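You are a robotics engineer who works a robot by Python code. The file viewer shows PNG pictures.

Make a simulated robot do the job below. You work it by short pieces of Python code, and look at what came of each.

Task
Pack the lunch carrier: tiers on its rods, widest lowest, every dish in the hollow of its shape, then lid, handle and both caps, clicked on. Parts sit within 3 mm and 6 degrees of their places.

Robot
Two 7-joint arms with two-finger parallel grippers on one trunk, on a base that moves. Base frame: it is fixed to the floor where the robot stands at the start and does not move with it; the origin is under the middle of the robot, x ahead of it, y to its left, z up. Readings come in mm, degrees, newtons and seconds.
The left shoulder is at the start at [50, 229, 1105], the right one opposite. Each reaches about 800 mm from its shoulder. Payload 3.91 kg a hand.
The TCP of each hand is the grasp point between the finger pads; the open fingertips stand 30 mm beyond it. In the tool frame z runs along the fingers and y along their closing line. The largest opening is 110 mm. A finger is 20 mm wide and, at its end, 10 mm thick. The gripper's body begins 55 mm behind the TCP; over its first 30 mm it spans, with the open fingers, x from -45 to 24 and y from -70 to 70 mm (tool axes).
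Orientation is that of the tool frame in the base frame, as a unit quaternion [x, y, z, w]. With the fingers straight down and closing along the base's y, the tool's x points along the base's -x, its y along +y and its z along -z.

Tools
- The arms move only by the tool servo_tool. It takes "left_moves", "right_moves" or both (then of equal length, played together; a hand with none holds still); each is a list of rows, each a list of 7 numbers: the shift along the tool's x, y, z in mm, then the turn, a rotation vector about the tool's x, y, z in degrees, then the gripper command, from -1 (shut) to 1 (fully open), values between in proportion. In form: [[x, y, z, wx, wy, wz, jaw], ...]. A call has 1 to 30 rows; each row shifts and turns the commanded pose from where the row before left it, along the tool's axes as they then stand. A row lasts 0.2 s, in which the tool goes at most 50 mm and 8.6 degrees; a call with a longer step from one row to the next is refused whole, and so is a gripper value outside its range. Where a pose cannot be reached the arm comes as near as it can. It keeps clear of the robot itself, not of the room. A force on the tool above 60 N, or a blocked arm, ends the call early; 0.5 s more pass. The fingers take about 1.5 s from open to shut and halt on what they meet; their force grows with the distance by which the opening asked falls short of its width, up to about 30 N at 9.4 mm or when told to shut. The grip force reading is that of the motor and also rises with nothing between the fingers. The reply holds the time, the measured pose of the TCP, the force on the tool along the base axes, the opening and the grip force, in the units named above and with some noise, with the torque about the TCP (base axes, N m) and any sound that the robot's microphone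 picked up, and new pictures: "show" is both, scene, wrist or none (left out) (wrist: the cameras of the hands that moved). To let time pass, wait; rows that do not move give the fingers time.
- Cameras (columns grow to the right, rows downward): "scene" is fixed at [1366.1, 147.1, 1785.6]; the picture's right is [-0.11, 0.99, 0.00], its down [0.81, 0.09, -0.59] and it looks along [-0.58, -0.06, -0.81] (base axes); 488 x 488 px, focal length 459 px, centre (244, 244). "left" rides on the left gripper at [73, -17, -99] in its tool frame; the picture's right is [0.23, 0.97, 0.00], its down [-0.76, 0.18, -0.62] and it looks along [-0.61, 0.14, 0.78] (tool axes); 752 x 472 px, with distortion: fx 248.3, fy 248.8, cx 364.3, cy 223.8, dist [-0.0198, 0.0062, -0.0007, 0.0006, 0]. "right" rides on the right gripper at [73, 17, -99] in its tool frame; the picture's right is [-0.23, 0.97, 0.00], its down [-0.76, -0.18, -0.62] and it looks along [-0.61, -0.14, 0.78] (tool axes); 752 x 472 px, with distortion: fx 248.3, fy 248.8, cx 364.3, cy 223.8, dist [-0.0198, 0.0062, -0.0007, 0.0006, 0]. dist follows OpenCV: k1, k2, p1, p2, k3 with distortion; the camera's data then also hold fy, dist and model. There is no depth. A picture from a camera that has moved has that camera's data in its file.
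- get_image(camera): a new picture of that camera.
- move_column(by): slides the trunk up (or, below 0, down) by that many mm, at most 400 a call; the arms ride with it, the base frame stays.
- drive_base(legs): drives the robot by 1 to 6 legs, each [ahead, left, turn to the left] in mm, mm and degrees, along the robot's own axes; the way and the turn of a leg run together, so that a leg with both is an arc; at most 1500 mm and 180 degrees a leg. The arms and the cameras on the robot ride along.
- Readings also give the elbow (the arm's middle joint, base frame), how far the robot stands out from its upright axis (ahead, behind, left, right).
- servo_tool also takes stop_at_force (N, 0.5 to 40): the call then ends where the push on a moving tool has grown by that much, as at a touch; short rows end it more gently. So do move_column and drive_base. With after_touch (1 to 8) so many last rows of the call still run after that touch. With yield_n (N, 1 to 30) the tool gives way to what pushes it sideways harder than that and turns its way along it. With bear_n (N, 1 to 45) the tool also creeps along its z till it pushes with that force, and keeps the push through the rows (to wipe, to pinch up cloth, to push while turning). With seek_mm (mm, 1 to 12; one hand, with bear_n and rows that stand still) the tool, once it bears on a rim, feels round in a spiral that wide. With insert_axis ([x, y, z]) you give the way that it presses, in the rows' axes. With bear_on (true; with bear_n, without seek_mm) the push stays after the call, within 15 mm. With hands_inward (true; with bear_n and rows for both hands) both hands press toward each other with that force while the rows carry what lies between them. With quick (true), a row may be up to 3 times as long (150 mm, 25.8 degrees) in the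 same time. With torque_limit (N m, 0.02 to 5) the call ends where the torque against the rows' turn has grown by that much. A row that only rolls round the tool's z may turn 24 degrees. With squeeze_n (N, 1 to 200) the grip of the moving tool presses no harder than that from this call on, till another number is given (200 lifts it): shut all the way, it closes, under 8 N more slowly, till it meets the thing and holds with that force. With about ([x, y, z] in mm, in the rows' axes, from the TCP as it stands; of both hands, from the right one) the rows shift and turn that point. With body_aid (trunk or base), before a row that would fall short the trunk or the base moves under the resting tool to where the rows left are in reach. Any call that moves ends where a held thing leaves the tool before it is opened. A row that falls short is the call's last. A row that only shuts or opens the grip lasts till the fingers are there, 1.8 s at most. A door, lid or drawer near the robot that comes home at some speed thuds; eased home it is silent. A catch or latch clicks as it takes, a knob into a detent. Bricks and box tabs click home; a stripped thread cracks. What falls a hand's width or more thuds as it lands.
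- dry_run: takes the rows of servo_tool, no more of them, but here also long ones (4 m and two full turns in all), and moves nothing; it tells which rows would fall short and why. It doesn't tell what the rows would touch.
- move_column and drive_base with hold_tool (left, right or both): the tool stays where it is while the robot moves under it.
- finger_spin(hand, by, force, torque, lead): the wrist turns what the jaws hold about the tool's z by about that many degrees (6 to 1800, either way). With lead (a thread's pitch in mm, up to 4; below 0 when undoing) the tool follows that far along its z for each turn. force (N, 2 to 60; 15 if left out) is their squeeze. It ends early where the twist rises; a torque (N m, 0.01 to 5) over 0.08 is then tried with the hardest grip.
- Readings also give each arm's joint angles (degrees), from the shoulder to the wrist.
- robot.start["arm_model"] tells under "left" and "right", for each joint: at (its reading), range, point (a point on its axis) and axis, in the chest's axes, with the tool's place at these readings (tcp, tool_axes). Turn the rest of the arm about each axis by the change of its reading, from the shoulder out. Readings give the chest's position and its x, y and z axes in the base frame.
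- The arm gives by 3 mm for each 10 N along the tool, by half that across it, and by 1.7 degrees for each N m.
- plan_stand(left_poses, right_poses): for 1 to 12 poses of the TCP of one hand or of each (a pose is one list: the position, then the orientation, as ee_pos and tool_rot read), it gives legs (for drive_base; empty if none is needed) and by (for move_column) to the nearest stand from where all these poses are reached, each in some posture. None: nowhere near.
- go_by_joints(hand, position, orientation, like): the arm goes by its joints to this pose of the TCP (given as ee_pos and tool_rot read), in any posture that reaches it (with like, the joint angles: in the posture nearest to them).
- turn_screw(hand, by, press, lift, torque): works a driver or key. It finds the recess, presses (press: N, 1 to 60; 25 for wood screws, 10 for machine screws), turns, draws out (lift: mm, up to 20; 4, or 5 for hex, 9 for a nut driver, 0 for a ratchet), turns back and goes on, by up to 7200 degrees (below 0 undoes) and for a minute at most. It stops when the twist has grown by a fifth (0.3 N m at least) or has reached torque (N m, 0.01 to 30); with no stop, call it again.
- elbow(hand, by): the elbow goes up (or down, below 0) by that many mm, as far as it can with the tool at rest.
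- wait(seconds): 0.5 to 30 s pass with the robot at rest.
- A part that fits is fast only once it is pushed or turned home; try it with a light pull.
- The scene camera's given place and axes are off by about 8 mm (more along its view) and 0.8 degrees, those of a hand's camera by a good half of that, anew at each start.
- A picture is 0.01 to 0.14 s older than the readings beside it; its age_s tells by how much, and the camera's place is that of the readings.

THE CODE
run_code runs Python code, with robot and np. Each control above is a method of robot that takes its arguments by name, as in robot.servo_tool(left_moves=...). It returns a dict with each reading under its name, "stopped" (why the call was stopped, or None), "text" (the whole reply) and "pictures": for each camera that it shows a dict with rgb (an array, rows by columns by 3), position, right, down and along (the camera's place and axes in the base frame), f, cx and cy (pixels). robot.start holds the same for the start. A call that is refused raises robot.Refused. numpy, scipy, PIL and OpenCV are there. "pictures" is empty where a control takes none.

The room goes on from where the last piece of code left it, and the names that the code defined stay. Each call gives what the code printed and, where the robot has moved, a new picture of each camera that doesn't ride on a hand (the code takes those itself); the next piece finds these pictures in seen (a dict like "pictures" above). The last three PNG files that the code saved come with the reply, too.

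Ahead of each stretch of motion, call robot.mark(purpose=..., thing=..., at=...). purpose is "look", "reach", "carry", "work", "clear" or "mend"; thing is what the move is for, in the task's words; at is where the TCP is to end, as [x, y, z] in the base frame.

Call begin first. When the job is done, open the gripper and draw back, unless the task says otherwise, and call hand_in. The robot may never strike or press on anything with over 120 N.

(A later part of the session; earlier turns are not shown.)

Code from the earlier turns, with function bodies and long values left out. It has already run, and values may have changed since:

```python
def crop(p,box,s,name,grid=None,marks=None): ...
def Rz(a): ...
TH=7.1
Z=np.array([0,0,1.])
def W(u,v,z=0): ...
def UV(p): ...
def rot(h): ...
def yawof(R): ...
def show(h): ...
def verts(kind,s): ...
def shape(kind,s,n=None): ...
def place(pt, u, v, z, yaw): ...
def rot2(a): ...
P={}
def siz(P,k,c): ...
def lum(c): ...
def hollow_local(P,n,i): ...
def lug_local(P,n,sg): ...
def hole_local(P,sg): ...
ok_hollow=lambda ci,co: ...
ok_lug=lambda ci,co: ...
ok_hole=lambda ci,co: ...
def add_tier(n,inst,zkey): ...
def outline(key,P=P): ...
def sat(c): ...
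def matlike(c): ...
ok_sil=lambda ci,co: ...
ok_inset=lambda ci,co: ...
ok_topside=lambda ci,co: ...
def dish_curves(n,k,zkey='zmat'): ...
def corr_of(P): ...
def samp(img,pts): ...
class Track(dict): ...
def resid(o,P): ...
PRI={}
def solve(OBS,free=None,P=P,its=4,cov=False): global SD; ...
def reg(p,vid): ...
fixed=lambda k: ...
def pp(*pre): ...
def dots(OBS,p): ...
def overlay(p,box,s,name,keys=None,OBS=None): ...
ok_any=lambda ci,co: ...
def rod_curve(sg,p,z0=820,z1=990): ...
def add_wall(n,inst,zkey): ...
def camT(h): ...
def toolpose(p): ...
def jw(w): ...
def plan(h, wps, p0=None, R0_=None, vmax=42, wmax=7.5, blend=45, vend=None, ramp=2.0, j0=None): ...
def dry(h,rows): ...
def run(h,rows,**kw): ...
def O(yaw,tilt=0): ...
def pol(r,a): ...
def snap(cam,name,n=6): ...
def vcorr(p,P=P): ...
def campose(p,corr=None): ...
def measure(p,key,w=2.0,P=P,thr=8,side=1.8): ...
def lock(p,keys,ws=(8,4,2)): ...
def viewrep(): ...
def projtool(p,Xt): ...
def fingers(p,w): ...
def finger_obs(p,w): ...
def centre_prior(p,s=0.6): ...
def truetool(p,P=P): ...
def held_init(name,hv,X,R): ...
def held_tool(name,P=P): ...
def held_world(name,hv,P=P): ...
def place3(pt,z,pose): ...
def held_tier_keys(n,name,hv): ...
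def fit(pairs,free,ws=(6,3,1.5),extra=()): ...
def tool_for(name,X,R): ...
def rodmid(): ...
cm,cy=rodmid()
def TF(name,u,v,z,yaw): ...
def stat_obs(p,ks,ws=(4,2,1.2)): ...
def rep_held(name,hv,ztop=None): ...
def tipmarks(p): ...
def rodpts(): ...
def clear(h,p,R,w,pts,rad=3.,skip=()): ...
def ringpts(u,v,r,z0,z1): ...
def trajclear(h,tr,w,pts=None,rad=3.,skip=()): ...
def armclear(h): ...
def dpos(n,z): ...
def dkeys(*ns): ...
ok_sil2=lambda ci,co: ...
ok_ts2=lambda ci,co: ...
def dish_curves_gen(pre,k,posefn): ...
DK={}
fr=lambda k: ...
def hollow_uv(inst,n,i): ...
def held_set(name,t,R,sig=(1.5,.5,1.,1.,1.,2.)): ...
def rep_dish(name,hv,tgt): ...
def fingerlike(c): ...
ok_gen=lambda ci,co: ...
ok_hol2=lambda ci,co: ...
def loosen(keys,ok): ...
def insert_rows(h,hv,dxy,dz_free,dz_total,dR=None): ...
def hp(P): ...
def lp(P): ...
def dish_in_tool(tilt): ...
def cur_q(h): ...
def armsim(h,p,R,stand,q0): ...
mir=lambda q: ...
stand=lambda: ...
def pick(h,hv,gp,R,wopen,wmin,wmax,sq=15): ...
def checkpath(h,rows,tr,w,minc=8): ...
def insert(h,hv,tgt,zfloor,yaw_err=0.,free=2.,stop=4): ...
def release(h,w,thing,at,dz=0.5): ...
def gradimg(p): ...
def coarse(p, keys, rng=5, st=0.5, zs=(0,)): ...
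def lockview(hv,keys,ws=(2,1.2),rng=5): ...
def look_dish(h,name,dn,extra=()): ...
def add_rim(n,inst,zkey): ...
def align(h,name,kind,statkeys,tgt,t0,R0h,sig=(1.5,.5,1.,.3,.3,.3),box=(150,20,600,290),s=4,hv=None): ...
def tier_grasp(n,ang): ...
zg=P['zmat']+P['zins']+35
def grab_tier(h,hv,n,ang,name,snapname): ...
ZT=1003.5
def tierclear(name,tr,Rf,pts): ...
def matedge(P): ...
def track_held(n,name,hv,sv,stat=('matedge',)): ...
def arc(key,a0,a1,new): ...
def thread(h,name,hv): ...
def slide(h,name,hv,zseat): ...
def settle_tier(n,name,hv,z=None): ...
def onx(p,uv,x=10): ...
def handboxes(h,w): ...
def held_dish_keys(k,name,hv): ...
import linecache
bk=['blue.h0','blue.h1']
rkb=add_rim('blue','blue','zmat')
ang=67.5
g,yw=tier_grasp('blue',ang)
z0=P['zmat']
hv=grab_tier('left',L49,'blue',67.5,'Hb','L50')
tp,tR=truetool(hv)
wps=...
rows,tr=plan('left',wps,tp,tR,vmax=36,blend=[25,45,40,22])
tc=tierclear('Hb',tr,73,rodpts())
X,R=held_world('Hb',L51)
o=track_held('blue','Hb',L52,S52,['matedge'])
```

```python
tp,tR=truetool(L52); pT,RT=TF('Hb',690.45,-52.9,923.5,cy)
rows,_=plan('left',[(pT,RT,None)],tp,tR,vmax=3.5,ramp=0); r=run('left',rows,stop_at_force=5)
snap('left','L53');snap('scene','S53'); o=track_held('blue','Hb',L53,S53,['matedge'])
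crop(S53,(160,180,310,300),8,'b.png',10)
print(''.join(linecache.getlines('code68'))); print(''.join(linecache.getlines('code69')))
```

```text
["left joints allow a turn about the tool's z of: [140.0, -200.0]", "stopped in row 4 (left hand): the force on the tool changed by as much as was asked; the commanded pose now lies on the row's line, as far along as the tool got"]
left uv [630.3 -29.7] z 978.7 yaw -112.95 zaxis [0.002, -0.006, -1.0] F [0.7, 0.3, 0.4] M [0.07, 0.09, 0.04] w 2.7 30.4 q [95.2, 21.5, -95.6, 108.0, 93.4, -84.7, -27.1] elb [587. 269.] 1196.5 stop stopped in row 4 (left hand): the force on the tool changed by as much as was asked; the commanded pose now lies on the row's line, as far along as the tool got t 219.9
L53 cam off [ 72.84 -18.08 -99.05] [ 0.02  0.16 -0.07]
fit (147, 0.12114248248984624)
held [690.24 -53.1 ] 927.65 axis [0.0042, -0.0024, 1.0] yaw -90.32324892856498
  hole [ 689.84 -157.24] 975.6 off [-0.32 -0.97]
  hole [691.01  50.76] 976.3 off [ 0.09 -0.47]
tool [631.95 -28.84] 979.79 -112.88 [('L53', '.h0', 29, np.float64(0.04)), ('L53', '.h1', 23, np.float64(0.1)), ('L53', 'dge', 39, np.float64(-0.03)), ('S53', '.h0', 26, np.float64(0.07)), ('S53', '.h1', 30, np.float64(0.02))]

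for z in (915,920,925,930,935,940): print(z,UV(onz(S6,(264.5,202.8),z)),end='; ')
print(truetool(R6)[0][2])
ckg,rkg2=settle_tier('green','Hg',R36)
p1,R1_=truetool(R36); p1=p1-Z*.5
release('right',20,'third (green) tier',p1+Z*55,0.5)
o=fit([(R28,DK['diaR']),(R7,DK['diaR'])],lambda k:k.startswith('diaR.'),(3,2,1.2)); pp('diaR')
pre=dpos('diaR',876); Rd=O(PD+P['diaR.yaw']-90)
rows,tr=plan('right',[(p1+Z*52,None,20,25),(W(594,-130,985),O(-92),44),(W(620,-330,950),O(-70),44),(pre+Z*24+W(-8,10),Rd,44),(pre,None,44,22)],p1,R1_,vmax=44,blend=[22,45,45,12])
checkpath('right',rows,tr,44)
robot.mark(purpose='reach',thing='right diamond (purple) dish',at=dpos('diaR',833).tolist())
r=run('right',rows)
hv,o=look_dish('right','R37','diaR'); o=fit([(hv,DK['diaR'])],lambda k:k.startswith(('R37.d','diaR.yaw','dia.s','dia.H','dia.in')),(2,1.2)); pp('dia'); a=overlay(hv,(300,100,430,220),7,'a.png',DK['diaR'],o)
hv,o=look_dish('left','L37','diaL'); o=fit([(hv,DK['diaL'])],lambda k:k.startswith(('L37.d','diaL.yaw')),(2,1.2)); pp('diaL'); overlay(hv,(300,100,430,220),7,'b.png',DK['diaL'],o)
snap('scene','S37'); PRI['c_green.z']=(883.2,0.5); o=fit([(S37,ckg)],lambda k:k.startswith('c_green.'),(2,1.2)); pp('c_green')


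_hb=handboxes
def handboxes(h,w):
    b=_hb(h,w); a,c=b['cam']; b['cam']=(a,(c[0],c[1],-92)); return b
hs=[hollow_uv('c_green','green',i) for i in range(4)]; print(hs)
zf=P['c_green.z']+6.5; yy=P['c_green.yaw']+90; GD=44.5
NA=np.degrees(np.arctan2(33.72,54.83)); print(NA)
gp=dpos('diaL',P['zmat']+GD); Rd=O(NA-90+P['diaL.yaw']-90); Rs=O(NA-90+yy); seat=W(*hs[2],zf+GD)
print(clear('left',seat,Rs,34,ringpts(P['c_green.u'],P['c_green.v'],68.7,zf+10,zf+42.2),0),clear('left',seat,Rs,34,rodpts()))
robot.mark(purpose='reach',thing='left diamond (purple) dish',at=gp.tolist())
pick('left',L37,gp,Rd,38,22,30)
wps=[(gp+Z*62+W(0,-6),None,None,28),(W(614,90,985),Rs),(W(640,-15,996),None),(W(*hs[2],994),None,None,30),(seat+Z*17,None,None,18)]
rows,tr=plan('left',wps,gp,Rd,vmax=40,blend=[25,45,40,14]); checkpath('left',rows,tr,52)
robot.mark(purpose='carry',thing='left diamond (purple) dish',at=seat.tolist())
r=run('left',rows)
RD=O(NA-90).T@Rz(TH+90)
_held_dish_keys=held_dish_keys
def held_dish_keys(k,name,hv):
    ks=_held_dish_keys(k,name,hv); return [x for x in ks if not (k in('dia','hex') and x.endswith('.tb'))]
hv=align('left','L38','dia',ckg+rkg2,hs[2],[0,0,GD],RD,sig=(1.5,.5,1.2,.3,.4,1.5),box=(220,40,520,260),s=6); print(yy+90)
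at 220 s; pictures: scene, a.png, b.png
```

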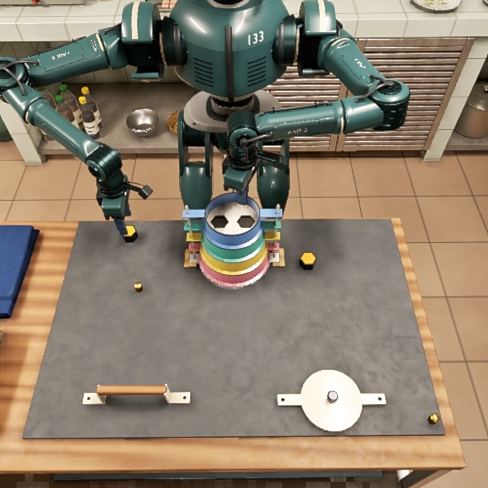

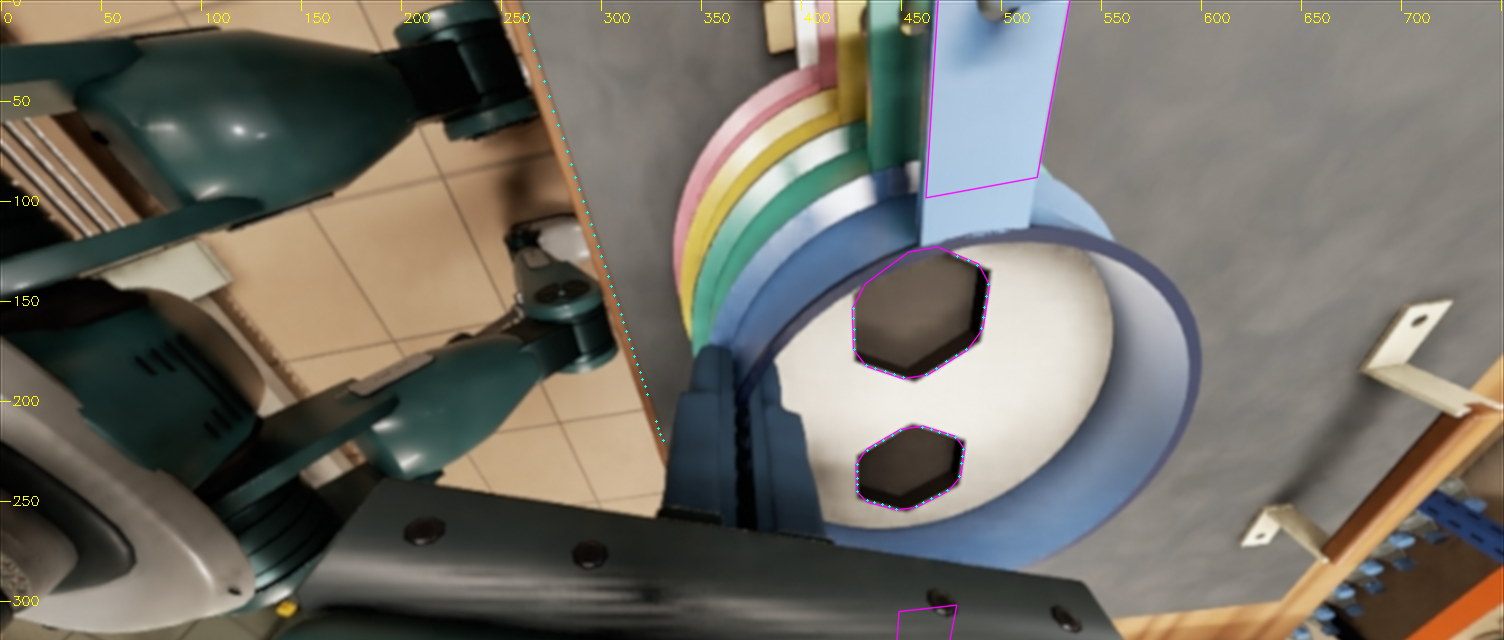

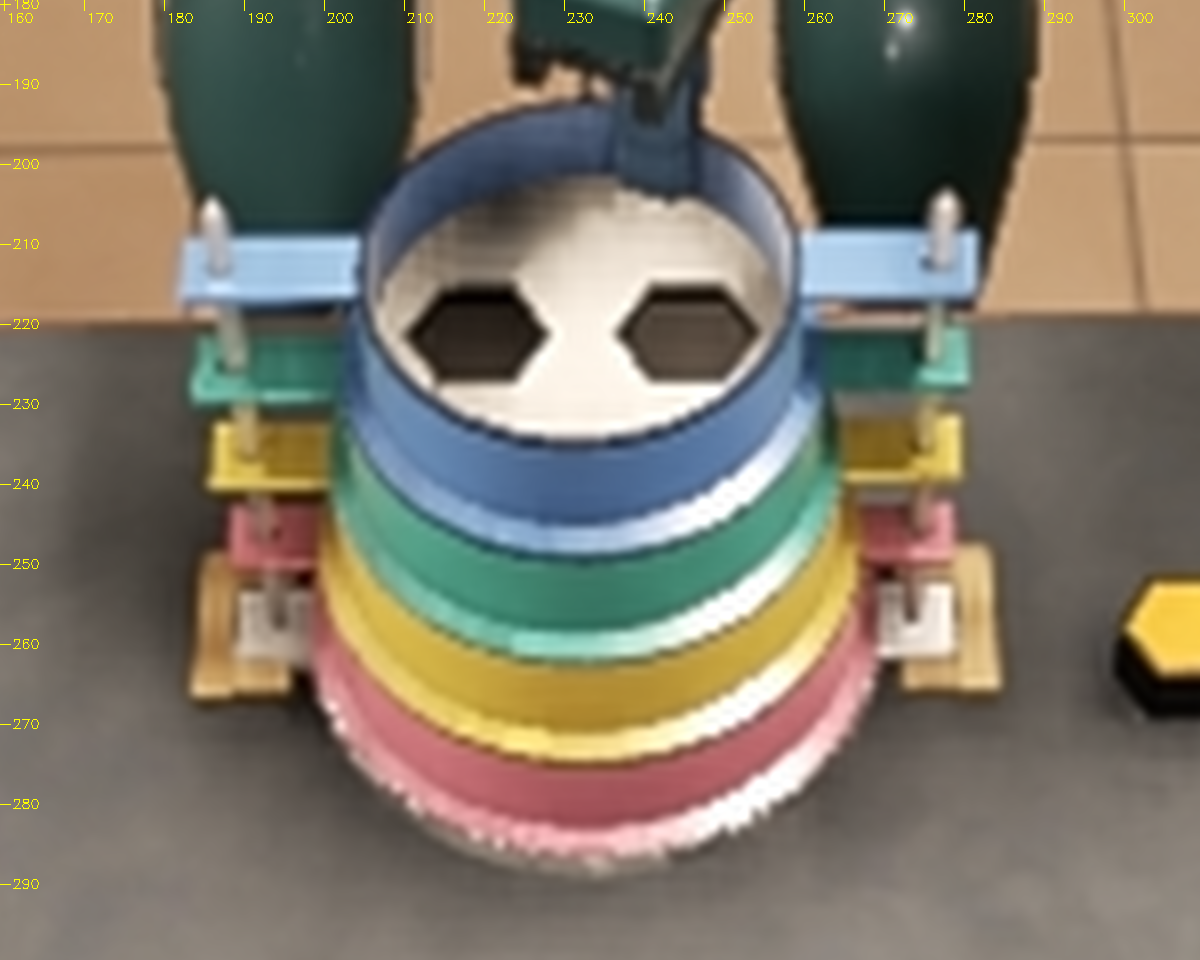

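```python
ckb,rkb2=settle_tier('blue','Hb',L53)
def lugpts():
    return np.array([W(cm[0]+a,cm[1]+s*b,z) for s in (1,-1) for a in (-11,0,11) for b in np.arange(65,116,5.) for z in (843,887,931,976)])
def stackpts():
    return np.r_[rodpts(),lugpts(),ringpts(*cm,92,790,843)[::3],ringpts(*cm,85,843,887)[::3],ringpts(*cm,78,887,931)[::3],ringpts(*cm,65,931,976)[::3]]
p1,R1_=truetool(L53); p1=p1-Z*.4
pre=dpos('hexL',876); Rd=O(-90)
rows,tr=plan('left',[(p1+Z*56,None,20,25),(W(626,50,1048),O(-98),52),(W(690,146,1020),Rd,52),(pre+Z*40+W(0,3),Rd,52),(pre,None,52,22)],p1,R1_,vmax=44,blend=[22,40,45,15],j0=jw(20))
checkpath('left',rows,tr,52); c=trajclear('left',tr[3:],52,stackpts(),0); print(c); assert c[0]>12
release('left',20,'top (blue) tier',p1+Z*55,0.4)
robot.mark(purpose='reach',thing='left hexagon (black/orange) dish',at=dpos('hexL',833).tolist())
r=run('left',rows)
hv,o=look_dish('left','L54','hexL'); o=fit([(hv,DK['hexL'])],lambda k:k.startswith(('L54.d','hexL.yaw')),(2,1.2)); pp('hex'); overlay(hv,(250,90,520,290),5,'a.png',DK['hexL'],o)
snap('scene','S54'); PRI['c_blue.z']=(927.3,0.5); o=fit([(S54,ckb)],lambda k:k.startswith('c_blue.'),(2,1.2)); pp('c_blue')
crop(L54,(0,0,752,472),2,'b.png',50)
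```

```text
13 every row is in reach (14.2, 't+', [631.0, 41.0], 1044)
arm clr [254, 70] [  85.   42. -102.   98.   84.  -75.  -34.]
(17.2, 't+', [631.0, 41.0], 1044)
["left joints allow a turn about the tool's z of: [140.0, -200.0]"]
left uv [630.2 -29.7] z 978.6 yaw -112.95 zaxis [0.002, -0.006, -1.0] F [0.3, -0.6, 0.5] M [-0.03, -0.02, 0.03] w 19.7 0.1 q [95.1, 21.5, -95.6, 108.0, 93.4, -84.7, -27.1] elb [586. 269.] 1194.6 stop None t 220.7
["left joints allow a turn about the tool's z of: [140.0, -200.0]"]
left uv [709.4 135.6] z 875.9 yaw -90.04 zaxis [0.001, -0.001, -1.0] F [-0.3, 0.5, 0.1] M [0.01, -0.01, -0.01] w 51.8 0.0 q [83.8, 42.4, -100.9, 98.0, 83.3, -75.7, -33.5] elb [533. 366.] 1139.2 stop None t 223.6
L54 cam off [ 73.53 -17.96 -98.03] [ 0.15 -0.04  0.05]
fit (50, 0.14652800018221257)
coarse [-1.5 -0.5 -1. ] tool [710.57 135.58] 875.27 -90.08 sd [np.float64(0.17), np.float64(0.2), np.float64(0.4)]
fit (50, 0.1505346548469651)
{'hex.s0': 36.36, 'hex.h0': 39.45, 'hex.H': 29.76, 'hexR.u': 614.16, 'hexR.v': -338.03, 'hexR.yaw': 89.63, 'hexL.u': 710.69, 'hexL.v': 137.1, 'hexL.yaw': 90.05, 'hex.in': 0.86}
fit (60, 0.1365244631308146)
{'c_blue.u': 690.1, 'c_blue.v': -53.1, 'c_blue.z': 927.27, 'c_blue.yaw': -90.14}
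at 224 s; pictures: scene, a.png, b.png
```

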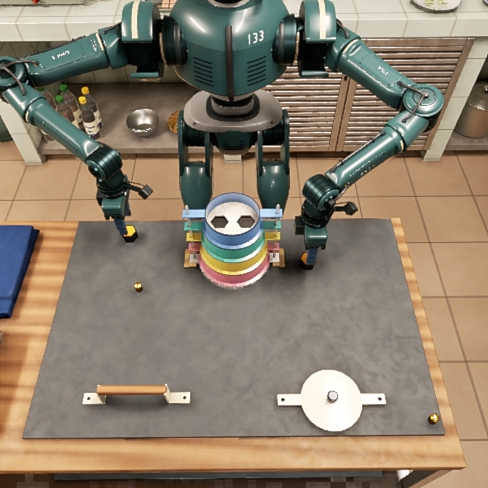

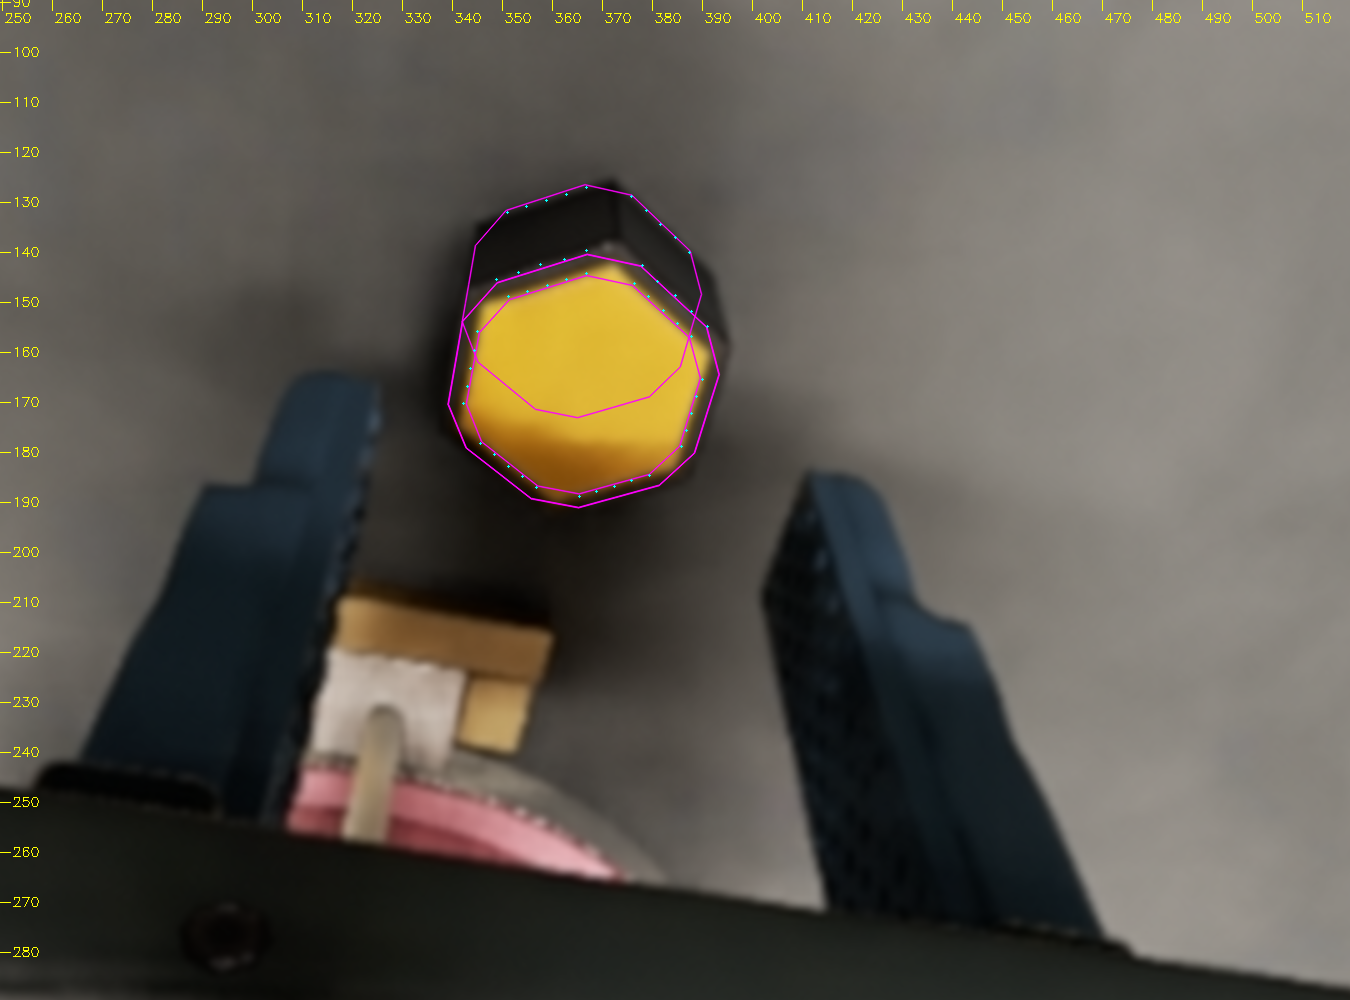

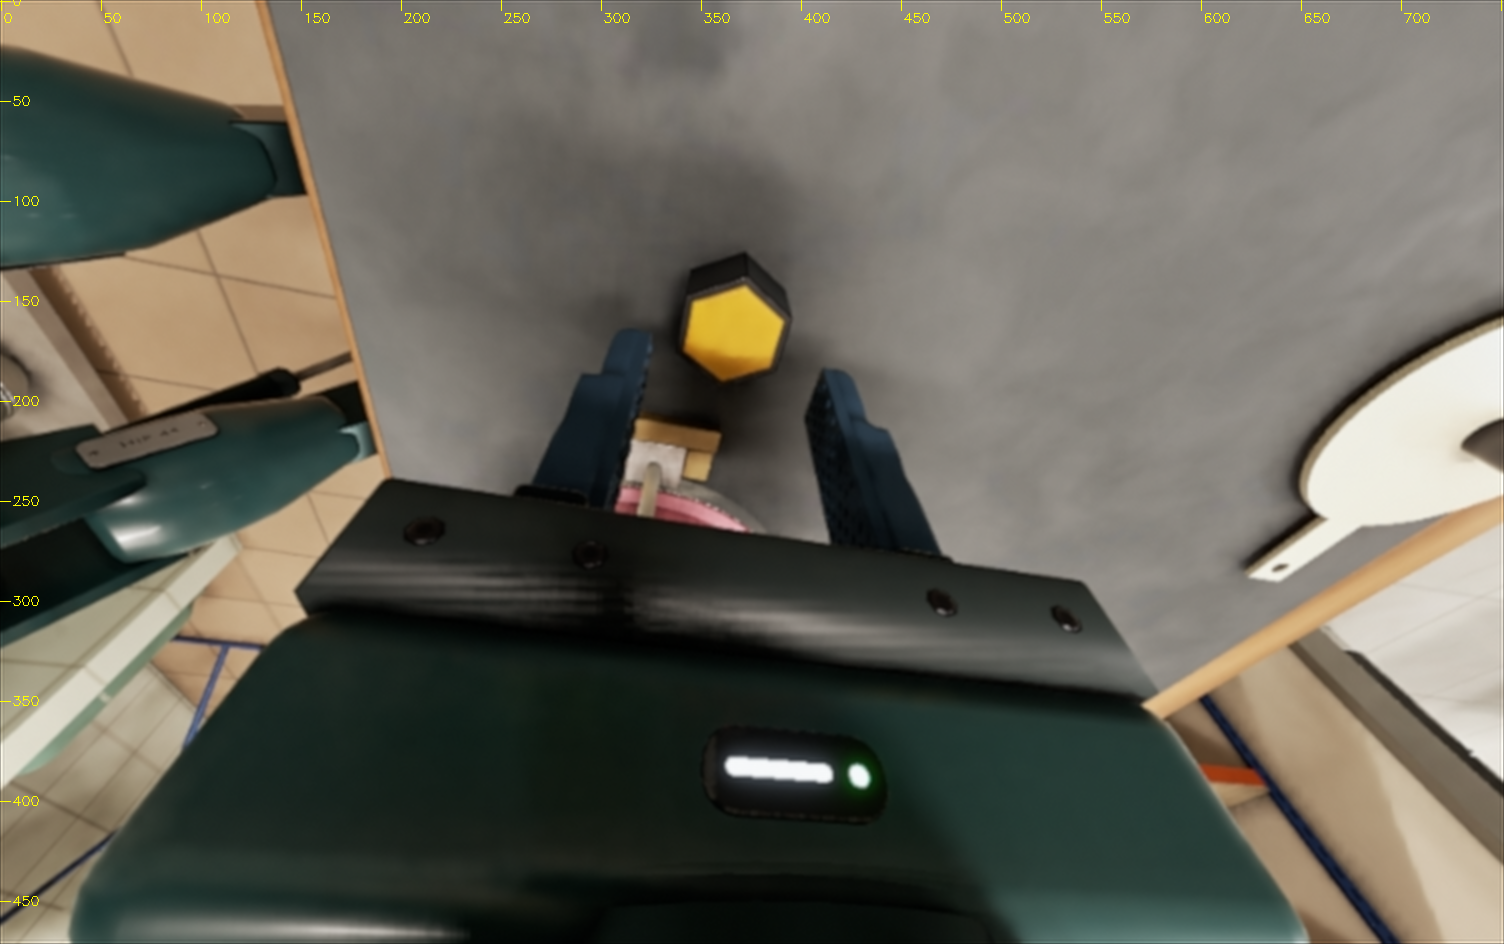

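```python
hb=[hollow_uv('c_blue','blue',i) for i in range(2)]; print(hb)
zf=P['c_blue.z']+6.5; yy=P['c_blue.yaw']+90+0.1
gp=dpos('hexL',P['zmat']+43.5); Rd=O(-90+P['hexL.yaw']-90); Rs=O(-90+yy); seat=W(*hb[1],zf+43.5)
print(clear('left',seat,Rs,45,ringpts(P['c_blue.u'],P['c_blue.v'],61,zf+10,zf+42.2),0),clear('left',seat,Rs,45,rodpts()), clear('left',gp,Rd,47,stackpts(),0))
wps=[(gp+Z*70+W(0,2),None,None,28),(W(708,132,1068),Rs),(W(*hb[1],1072),None,None,36),(seat+Z*17,None,None,22)]
def dishclear(tr,pts,r=21.5):
    out=[]
    for (a,_),(b,_) in zip(tr[:-1],tr[1:]):
        for f in (0,.25,.5,.75):
            p=a+(b-a)*f; d=pts-p; out.append(np.hypot(np.maximum(np.hypot(d[:,0],d[:,1])-r,0),np.maximum(np.maximum(-43.5-d[:,2],d[:,2]+14),0)).min())
    return round(min(out),1)
rows,tr=plan('left',wps,gp,Rd,vmax=42,blend=[25,55,35],j0=-1); checkpath('left',rows,tr,37); print(trajclear('left',tr[:-3],37,stackpts(),0),dishclear(tr[:-3],stackpts())); assert dishclear(tr,rodpts())>15
robot.mark(purpose='reach',thing='left hexagon (black/orange) dish',at=gp.tolist())
pick('left',L54,gp,Rd,47,33,40)
rows,tr=plan('left',wps,gp,Rd,vmax=42,blend=[25,55,35])
robot.mark(purpose='carry',thing='left hexagon (black/orange) dish',at=seat.tolist())
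r=run('left',rows)
RH=O(-90).T@Rz(TH+90)
hv=align('left','L55','hex',ckb+rkb2,hb[1],[0,0,43.5],RH,sig=(1.5,.5,1.5,.3,.4,1.0),box=(220,40,520,290),s=5.5); print(yy+90)
```

```text
[array([690.01, -84.04]), array([690.13, -22.17])]
(5.8, 'f+') (52.2, 'body') (28.6, 'back')
16 every row is in reach (34.1, 't-', [701.0, 73.0], 1070)
arm clr [250, 54] [ 96.  20. -95.  95.  95. -87. -16.]
(28.8, 'back', [711.0, 137.0], 839) 22.2
pick clr (35.7, 'back', [711.0, 136.0], 872)
["left joints allow a turn about the tool's z of: [140.0, -210.0]"]
left uv [709.4 137.4] z 834.0 yaw -89.64 zaxis [0.0, -0.003, -1.0] F [0.0, 0.9, 0.9] M [0.0, 0.02, -0.01] w 37.5 13.2 q [79.1, 41.2, -102.2, 94.8, 79.9, -71.6, -33.8] elb [535. 360.] 1120.8 stop None t 225.8
["left joints allow a turn about the tool's z of: [150.0, -190.0]"]
left uv [688.4 -21.2] z 994.9 yaw -90.04 zaxis [0.001, 0.004, -1.0] F [-0.5, -0.2, -0.5] M [0.01, -0.02, -0.04] w 37.5 13.5 q [96.8, 20.1, -95.5, 95.5, 95.9, -86.5, -15.5] elb [589. 260.] 1200.0 stop None t 229.4
L55 cam off [ 72.78 -17.18 -97.63] [0.03 0.02 0.03]
fit (80, 0.16581071732213712)
coarse [-1.5  0.   0. ] tool [689.61 -20.94] 994.84 -90.06 sd [np.float64(0.15), np.float64(0.14), np.float64(0.1)]
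fit (32, 0.295618147523487)
in hand [ 0.62 -0.57 44.83] [-0.25, 0.05, -0.3] dish [689.09 -20.11] 950.01 axis [-0.005, -0.006, 1.0] yaw 90.24 off [-1.04  2.06] tool [689.61 -20.94] 994.84
89.96356716646986
at 229 s; pictures: scene, a.png
```

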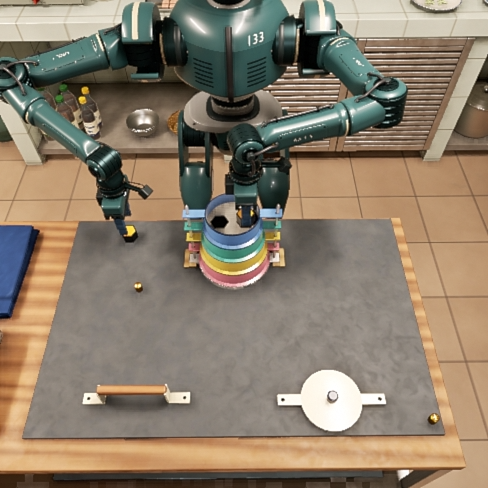

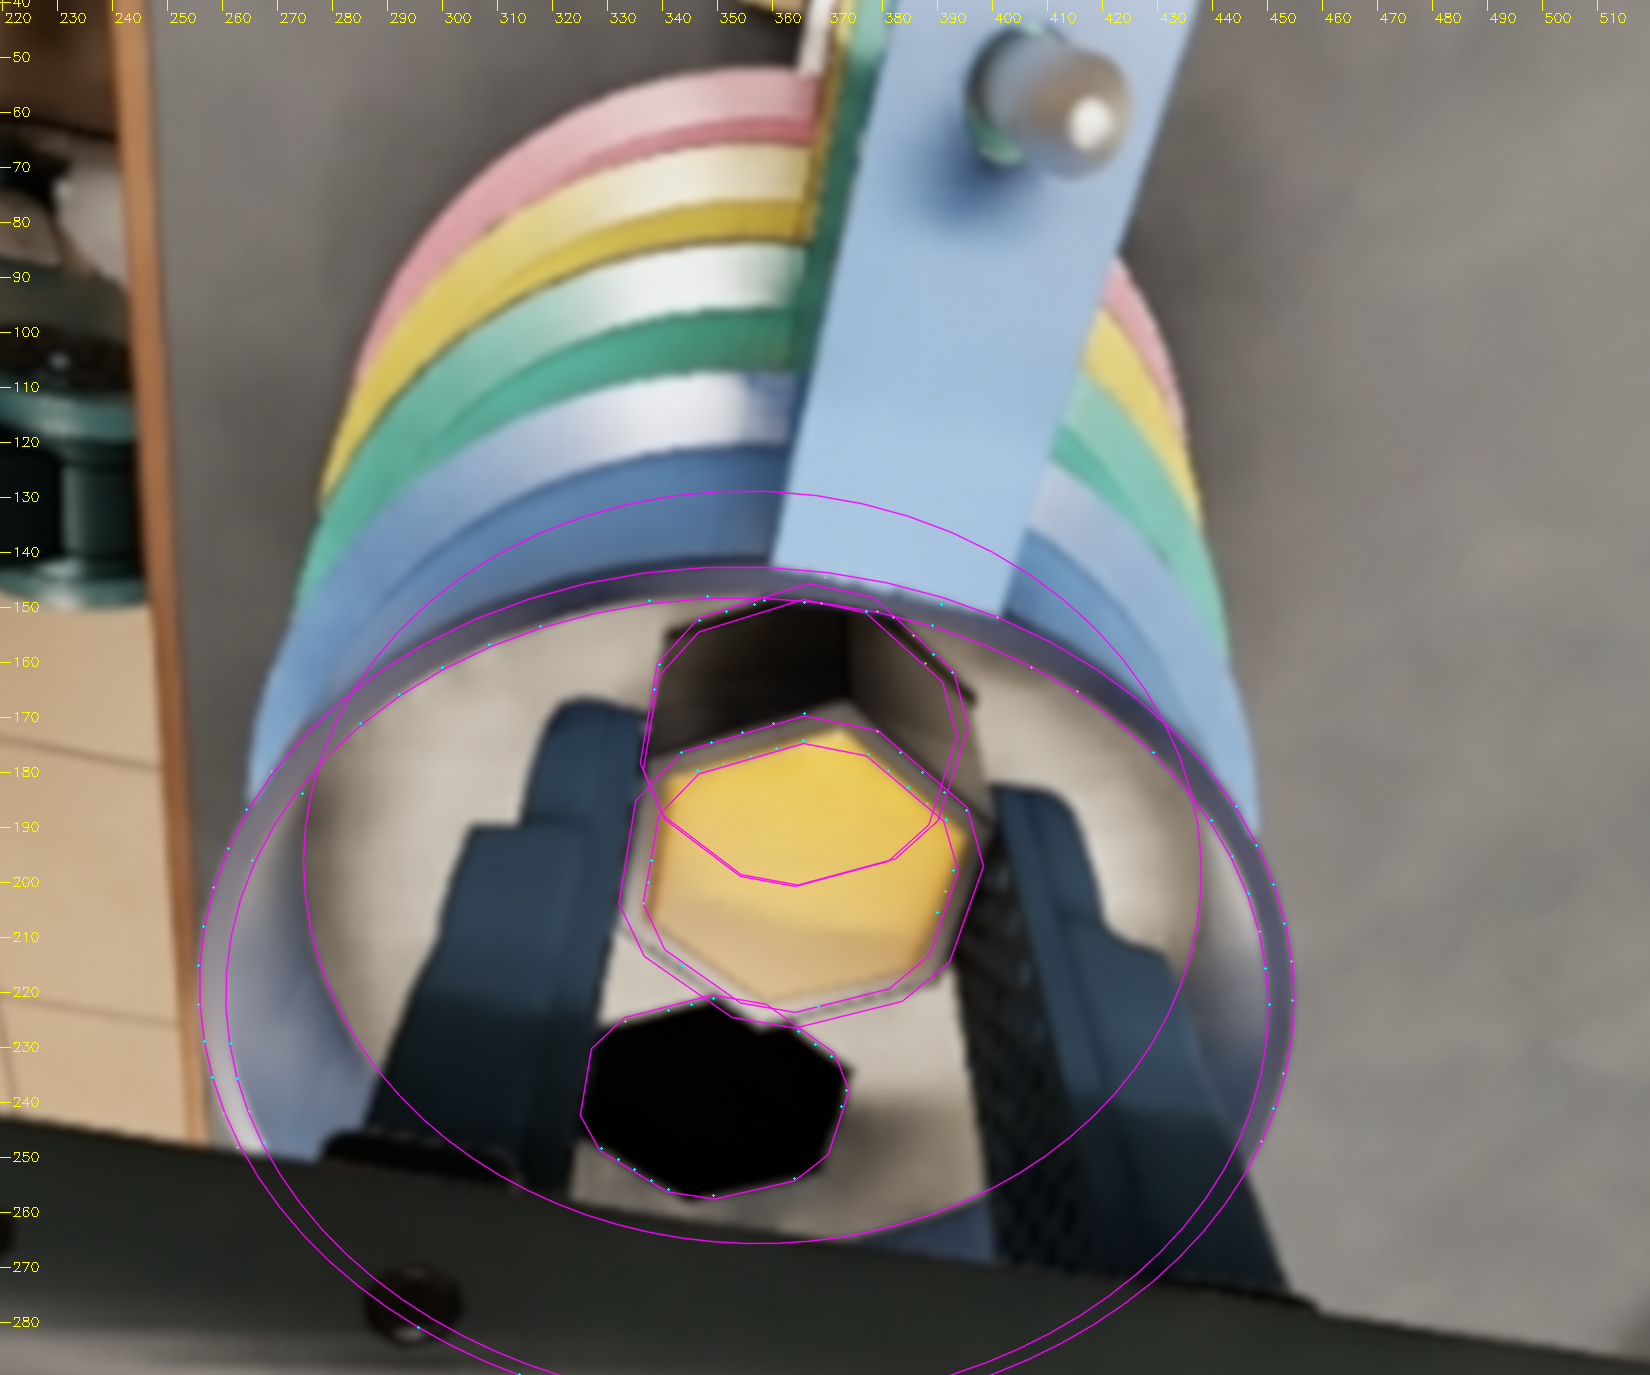

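```python
P['Hd.q1']*=0.3
left=insert('left',hv,hb[1],zf,free=2)
hv=snap('left','L56'); o=lockview(hv,[ckb[0]]+rkb2); rep_dish('Hd',hv,hb[1]); overlay(hv,(220,20,520,290),5,'a.png',rkb2,o)
```

```text
corr [ 0.7 -2. ] down 17.747145922545428
["left joints allow a turn about the tool's z of: [150.0, -190.0]", "stopped in row 7 (left hand): the force on the tool changed by as much as was asked; the commanded pose now lies on the row's line, as far along as the tool got"]
left uv [688.2 -22.9] z 984.9 yaw -90.04 zaxis [0.001, 0.004, -1.0] F [0.7, -0.4, 0.4] M [0.0, 0.01, 0.0] w 37.5 13.7 q [95.8, 19.8, -95.9, 95.3, 94.9, -85.8, -15.4] elb [591. 260.] 1198.5 stop stopped in row 7 (left hand): the force on the tool changed by as much as was asked; the commanded pose now lies on the row's line, as far along as the tool got t 231.3
went 10.0 left to floor 6.2
L56 cam off [ 73.11 -16.53 -98.13] [-0.05 -0.04  0.02]
fit (66, 0.25011393205468985)
coarse [-1.5 -1.5 -1. ] tool [690.1  -21.74] 985.2 -90.05 sd [np.float64(0.15), np.float64(0.13), np.float64(0.1)]
in hand [ 0.62 -0.17 44.83] [-0.25, 0.05, -0.3] dish [690.05 -20.92] 940.37 axis [-0.006, -0.006, 1.0] yaw 90.24 off [-0.09  1.26] tool [690.1  -21.74] 985.2
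at 231 s; pictures: scene, a.png
```

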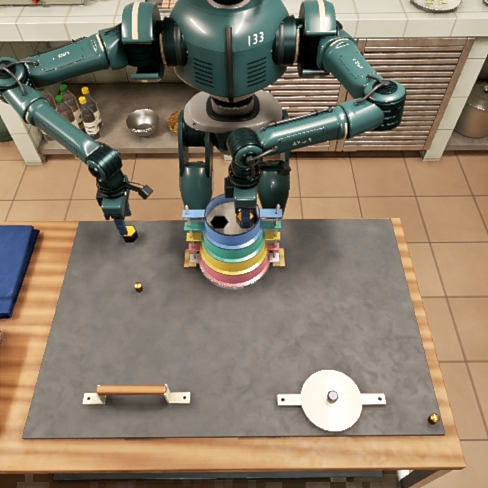

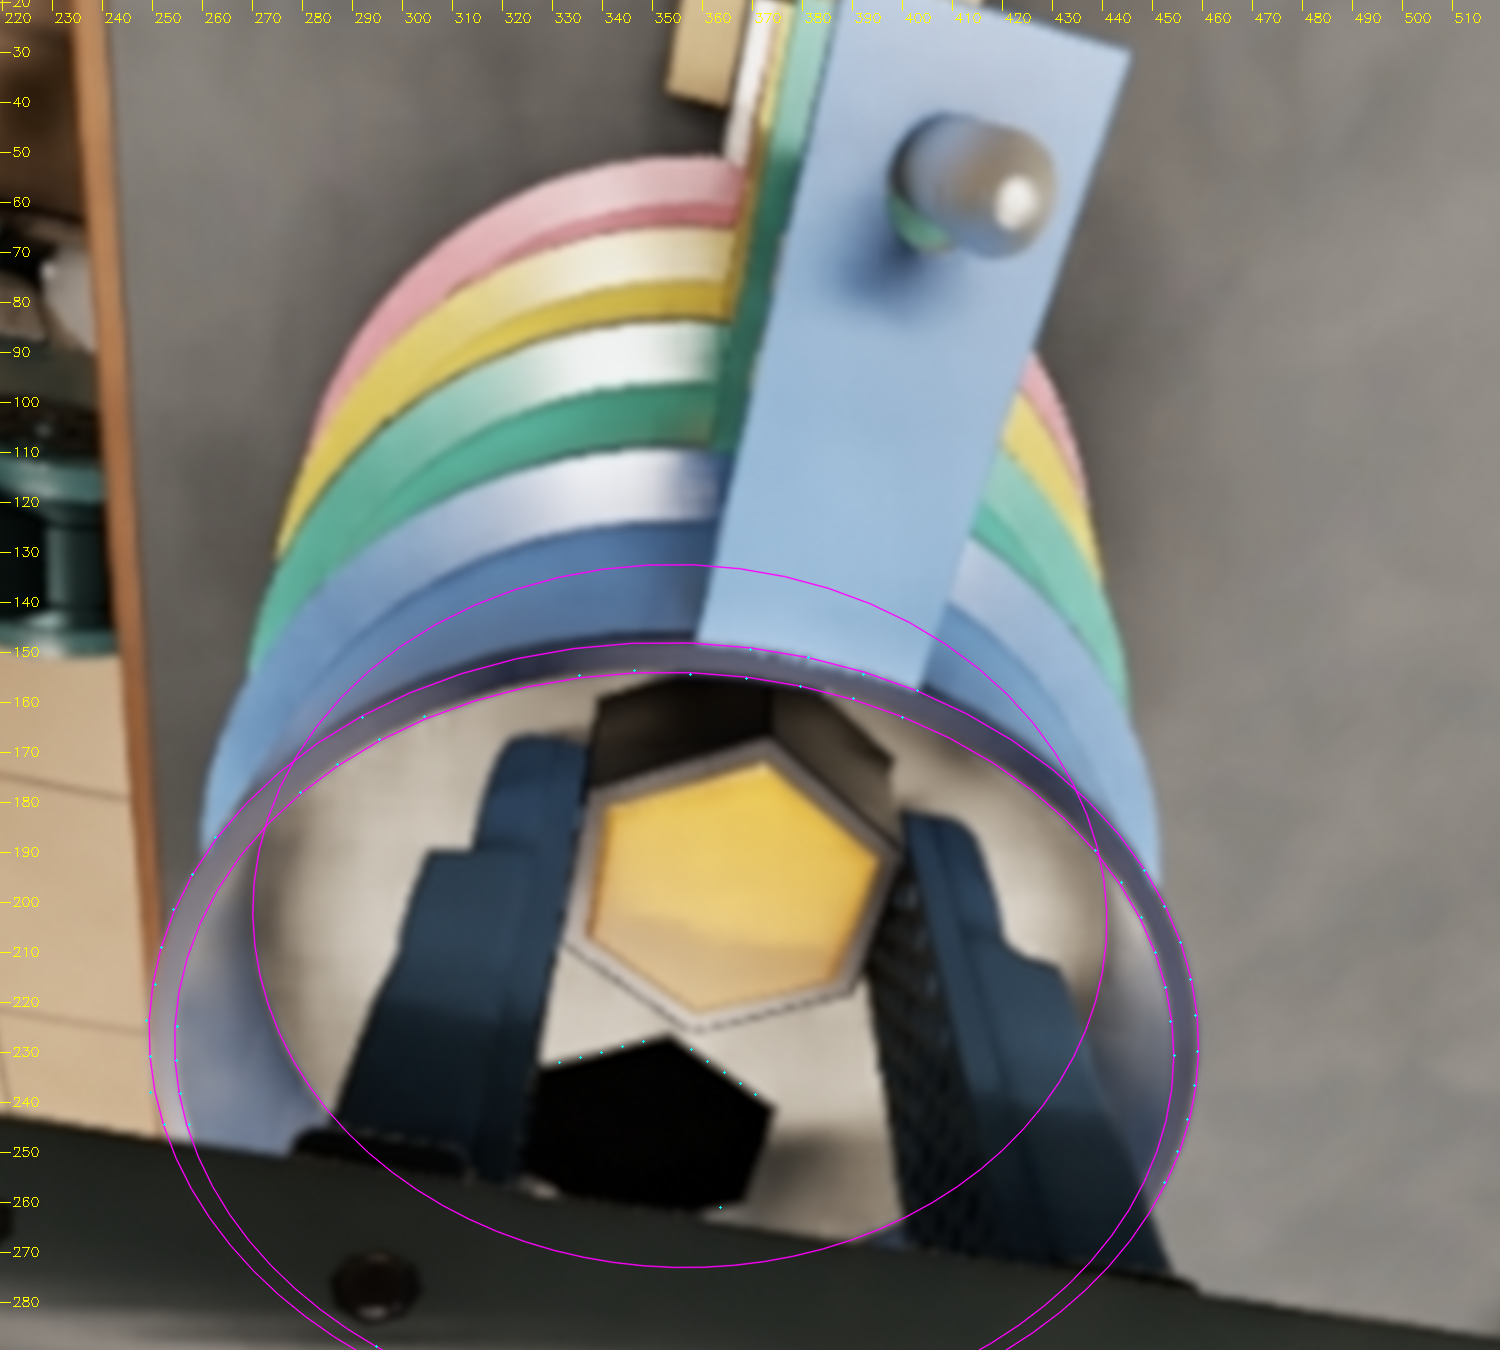

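```python
left=insert('left',hv,hb[1],zf,free=0.2)
hv=snap('left','L57'); o=lockview(hv,[ckb[0]]+rkb2); rep_dish('Hd',hv,hb[1]); overlay(hv,(220,20,520,290),5,'a.png',rkb2,o)
```

```text
corr [ 0.16 -1.2 ] down 8.107218727456484
["left joints allow a turn about the tool's z of: [150.0, -190.0]", "stopped in row 4 (left hand): the force on the tool changed by as much as was asked; the commanded pose now lies on the row's line, as far along as the tool got"]
left uv [688.5 -23.2] z 985.0 yaw -90.04 zaxis [0.001, 0.01, -1.0] F [-0.2, 3.1, 1.4] M [0.12, -0.01, -0.04] w 37.5 13.4 q [95.7, 19.6, -95.9, 95.0, 94.8, -86.0, -15.4] elb [593. 258.] 1195.5 stop stopped in row 4 (left hand): the force on the tool changed by as much as was asked; the commanded pose now lies on the row's line, as far along as the tool got t 232.7
went -0.1 left to floor 6.7
L57 cam off [ 74.54 -16.99 -98.51] [-0.01 -0.16  0.07]
fit (62, 0.24493861447067392)
coarse [-1.5 -1.  -1. ] tool [690.13 -21.99] 985.3 -90.11 sd [np.float64(0.15), np.float64(0.13), np.float64(0.11)]
in hand [ 0.62 -0.17 44.83] [-0.25, 0.05, -0.3] dish [690.07 -21.02] 940.48 axis [-0.006, -0.009, 1.0] yaw 90.19 off [-0.07  1.16] tool [690.13 -21.99] 985.3
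at 233 s; pictures: scene, a.png
```

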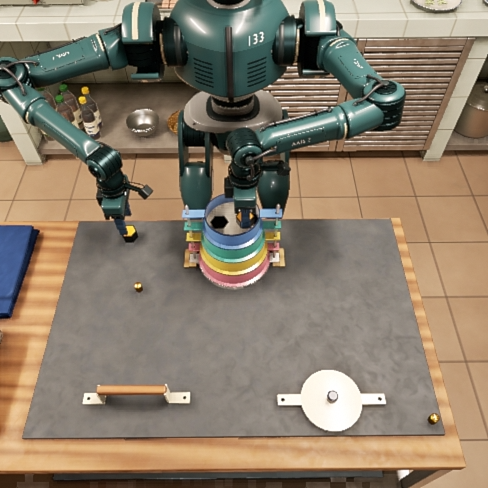

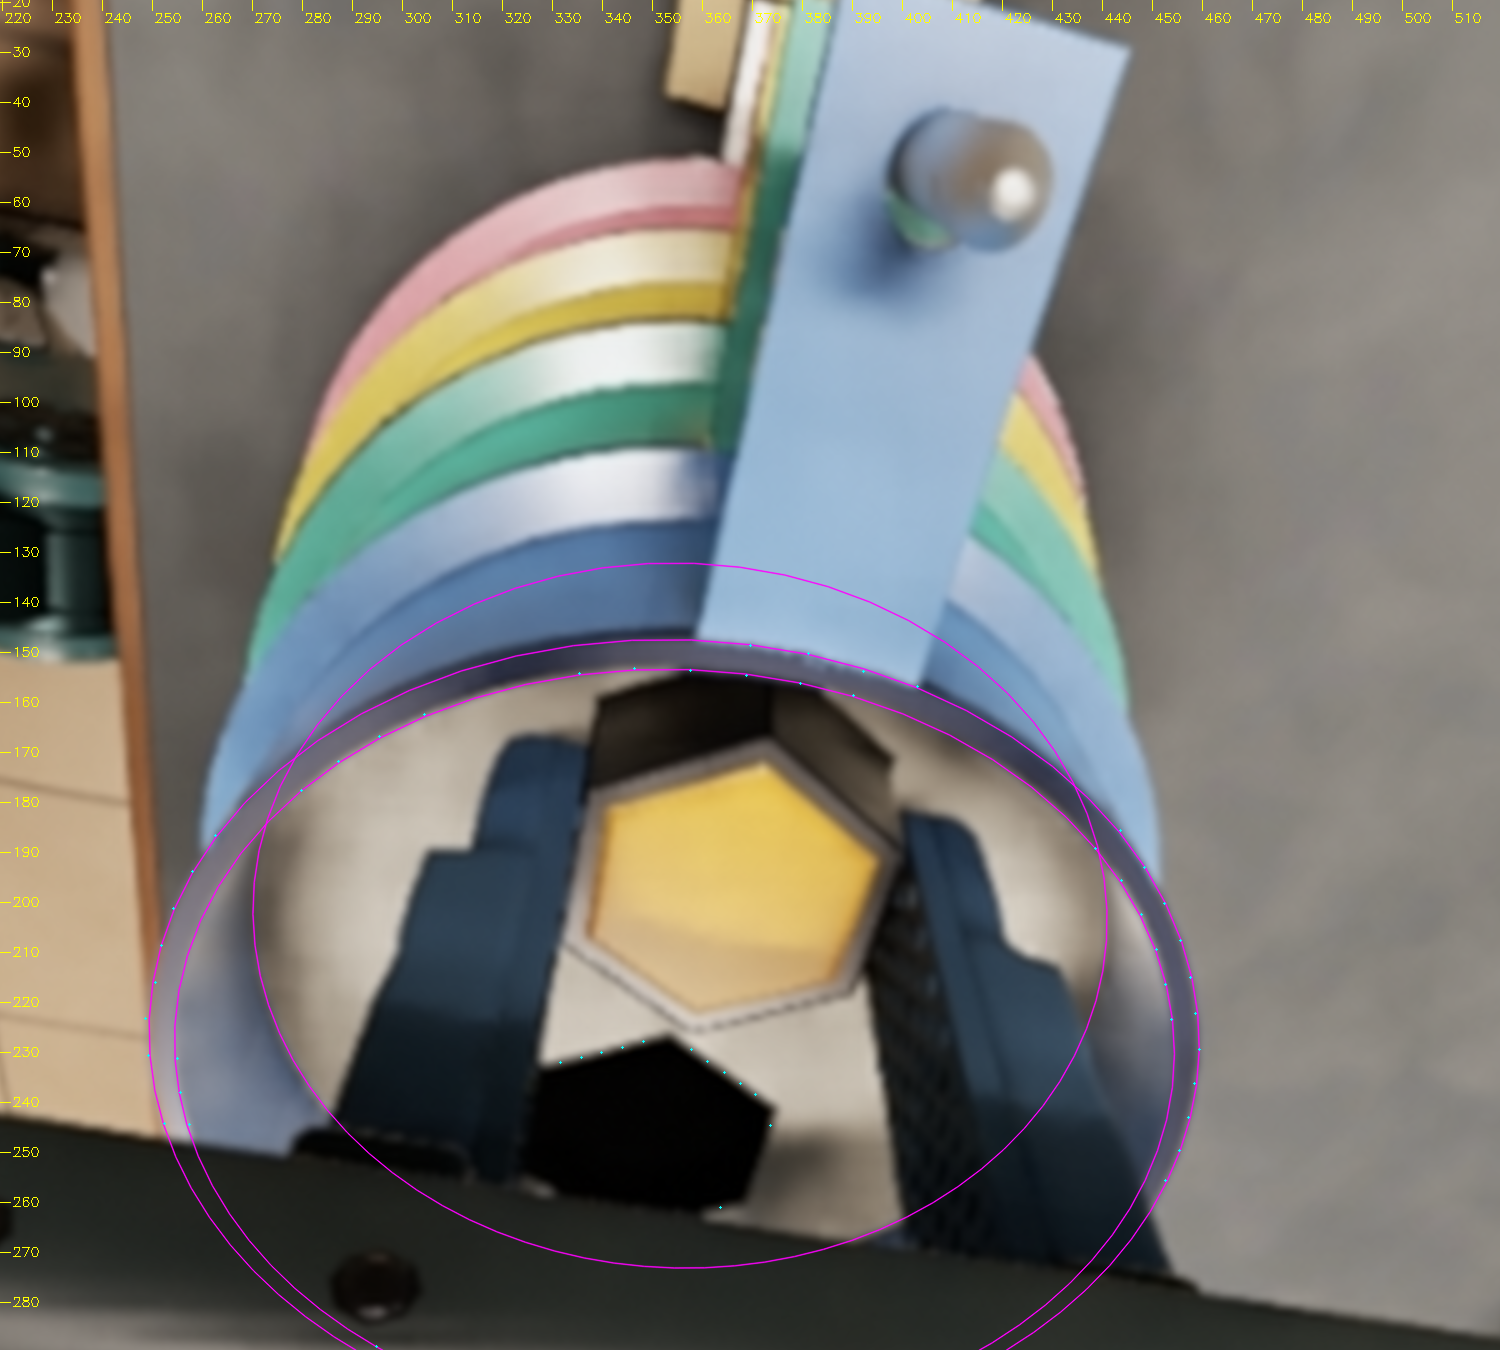

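```python
sv=snap('scene','S57',10); crop(sv,(215,190,275,240),22,'b.png',5)
crop(L57,(315,140,415,245),13,'a.png',5)
pp('cube.','hex.','dia.','bar.','red.','brown.')
print(DK['hexR'])
```

```text
{'red.s0': 53.65, 'red.h0': 55.13, 'red.H': 28.52, 'brown.s0': 31.66, 'brown.h0': 33.24, 'brown.H': 28.32, 'cube.s0': 31.57, 'cube.h0': 33.49, 'cube.H': 27.97, 'hex.s0': 36.36, 'hex.h0': 39.45, 'hex.H': 29.76, 'dia.s0': 49.23, 'dia.h0': 54.83, 'dia.s1': 30.28, 'dia.h1': 33.72, 'dia.H': 29.04, 'bar.s0': 75.84, 'bar.h0': 77.39, 'bar.s1': 31.82, 'bar.h1': 33.5, 'bar.s2': 6.9, 'bar.h2': 7.47, 'bar.H': 28.4, 'red.in': 0.88, 'brown.in': 0.8, 'cube.in': 0.81, 'hex.in': 0.86, 'dia.in': 0.79, 'bar.in': 0.8}
['d_hexR.in', 'd_hexR.tb', 'd_hexR.tf', 'd_hexR.bot']
at 233 s; pictures: b.png, a.png
```

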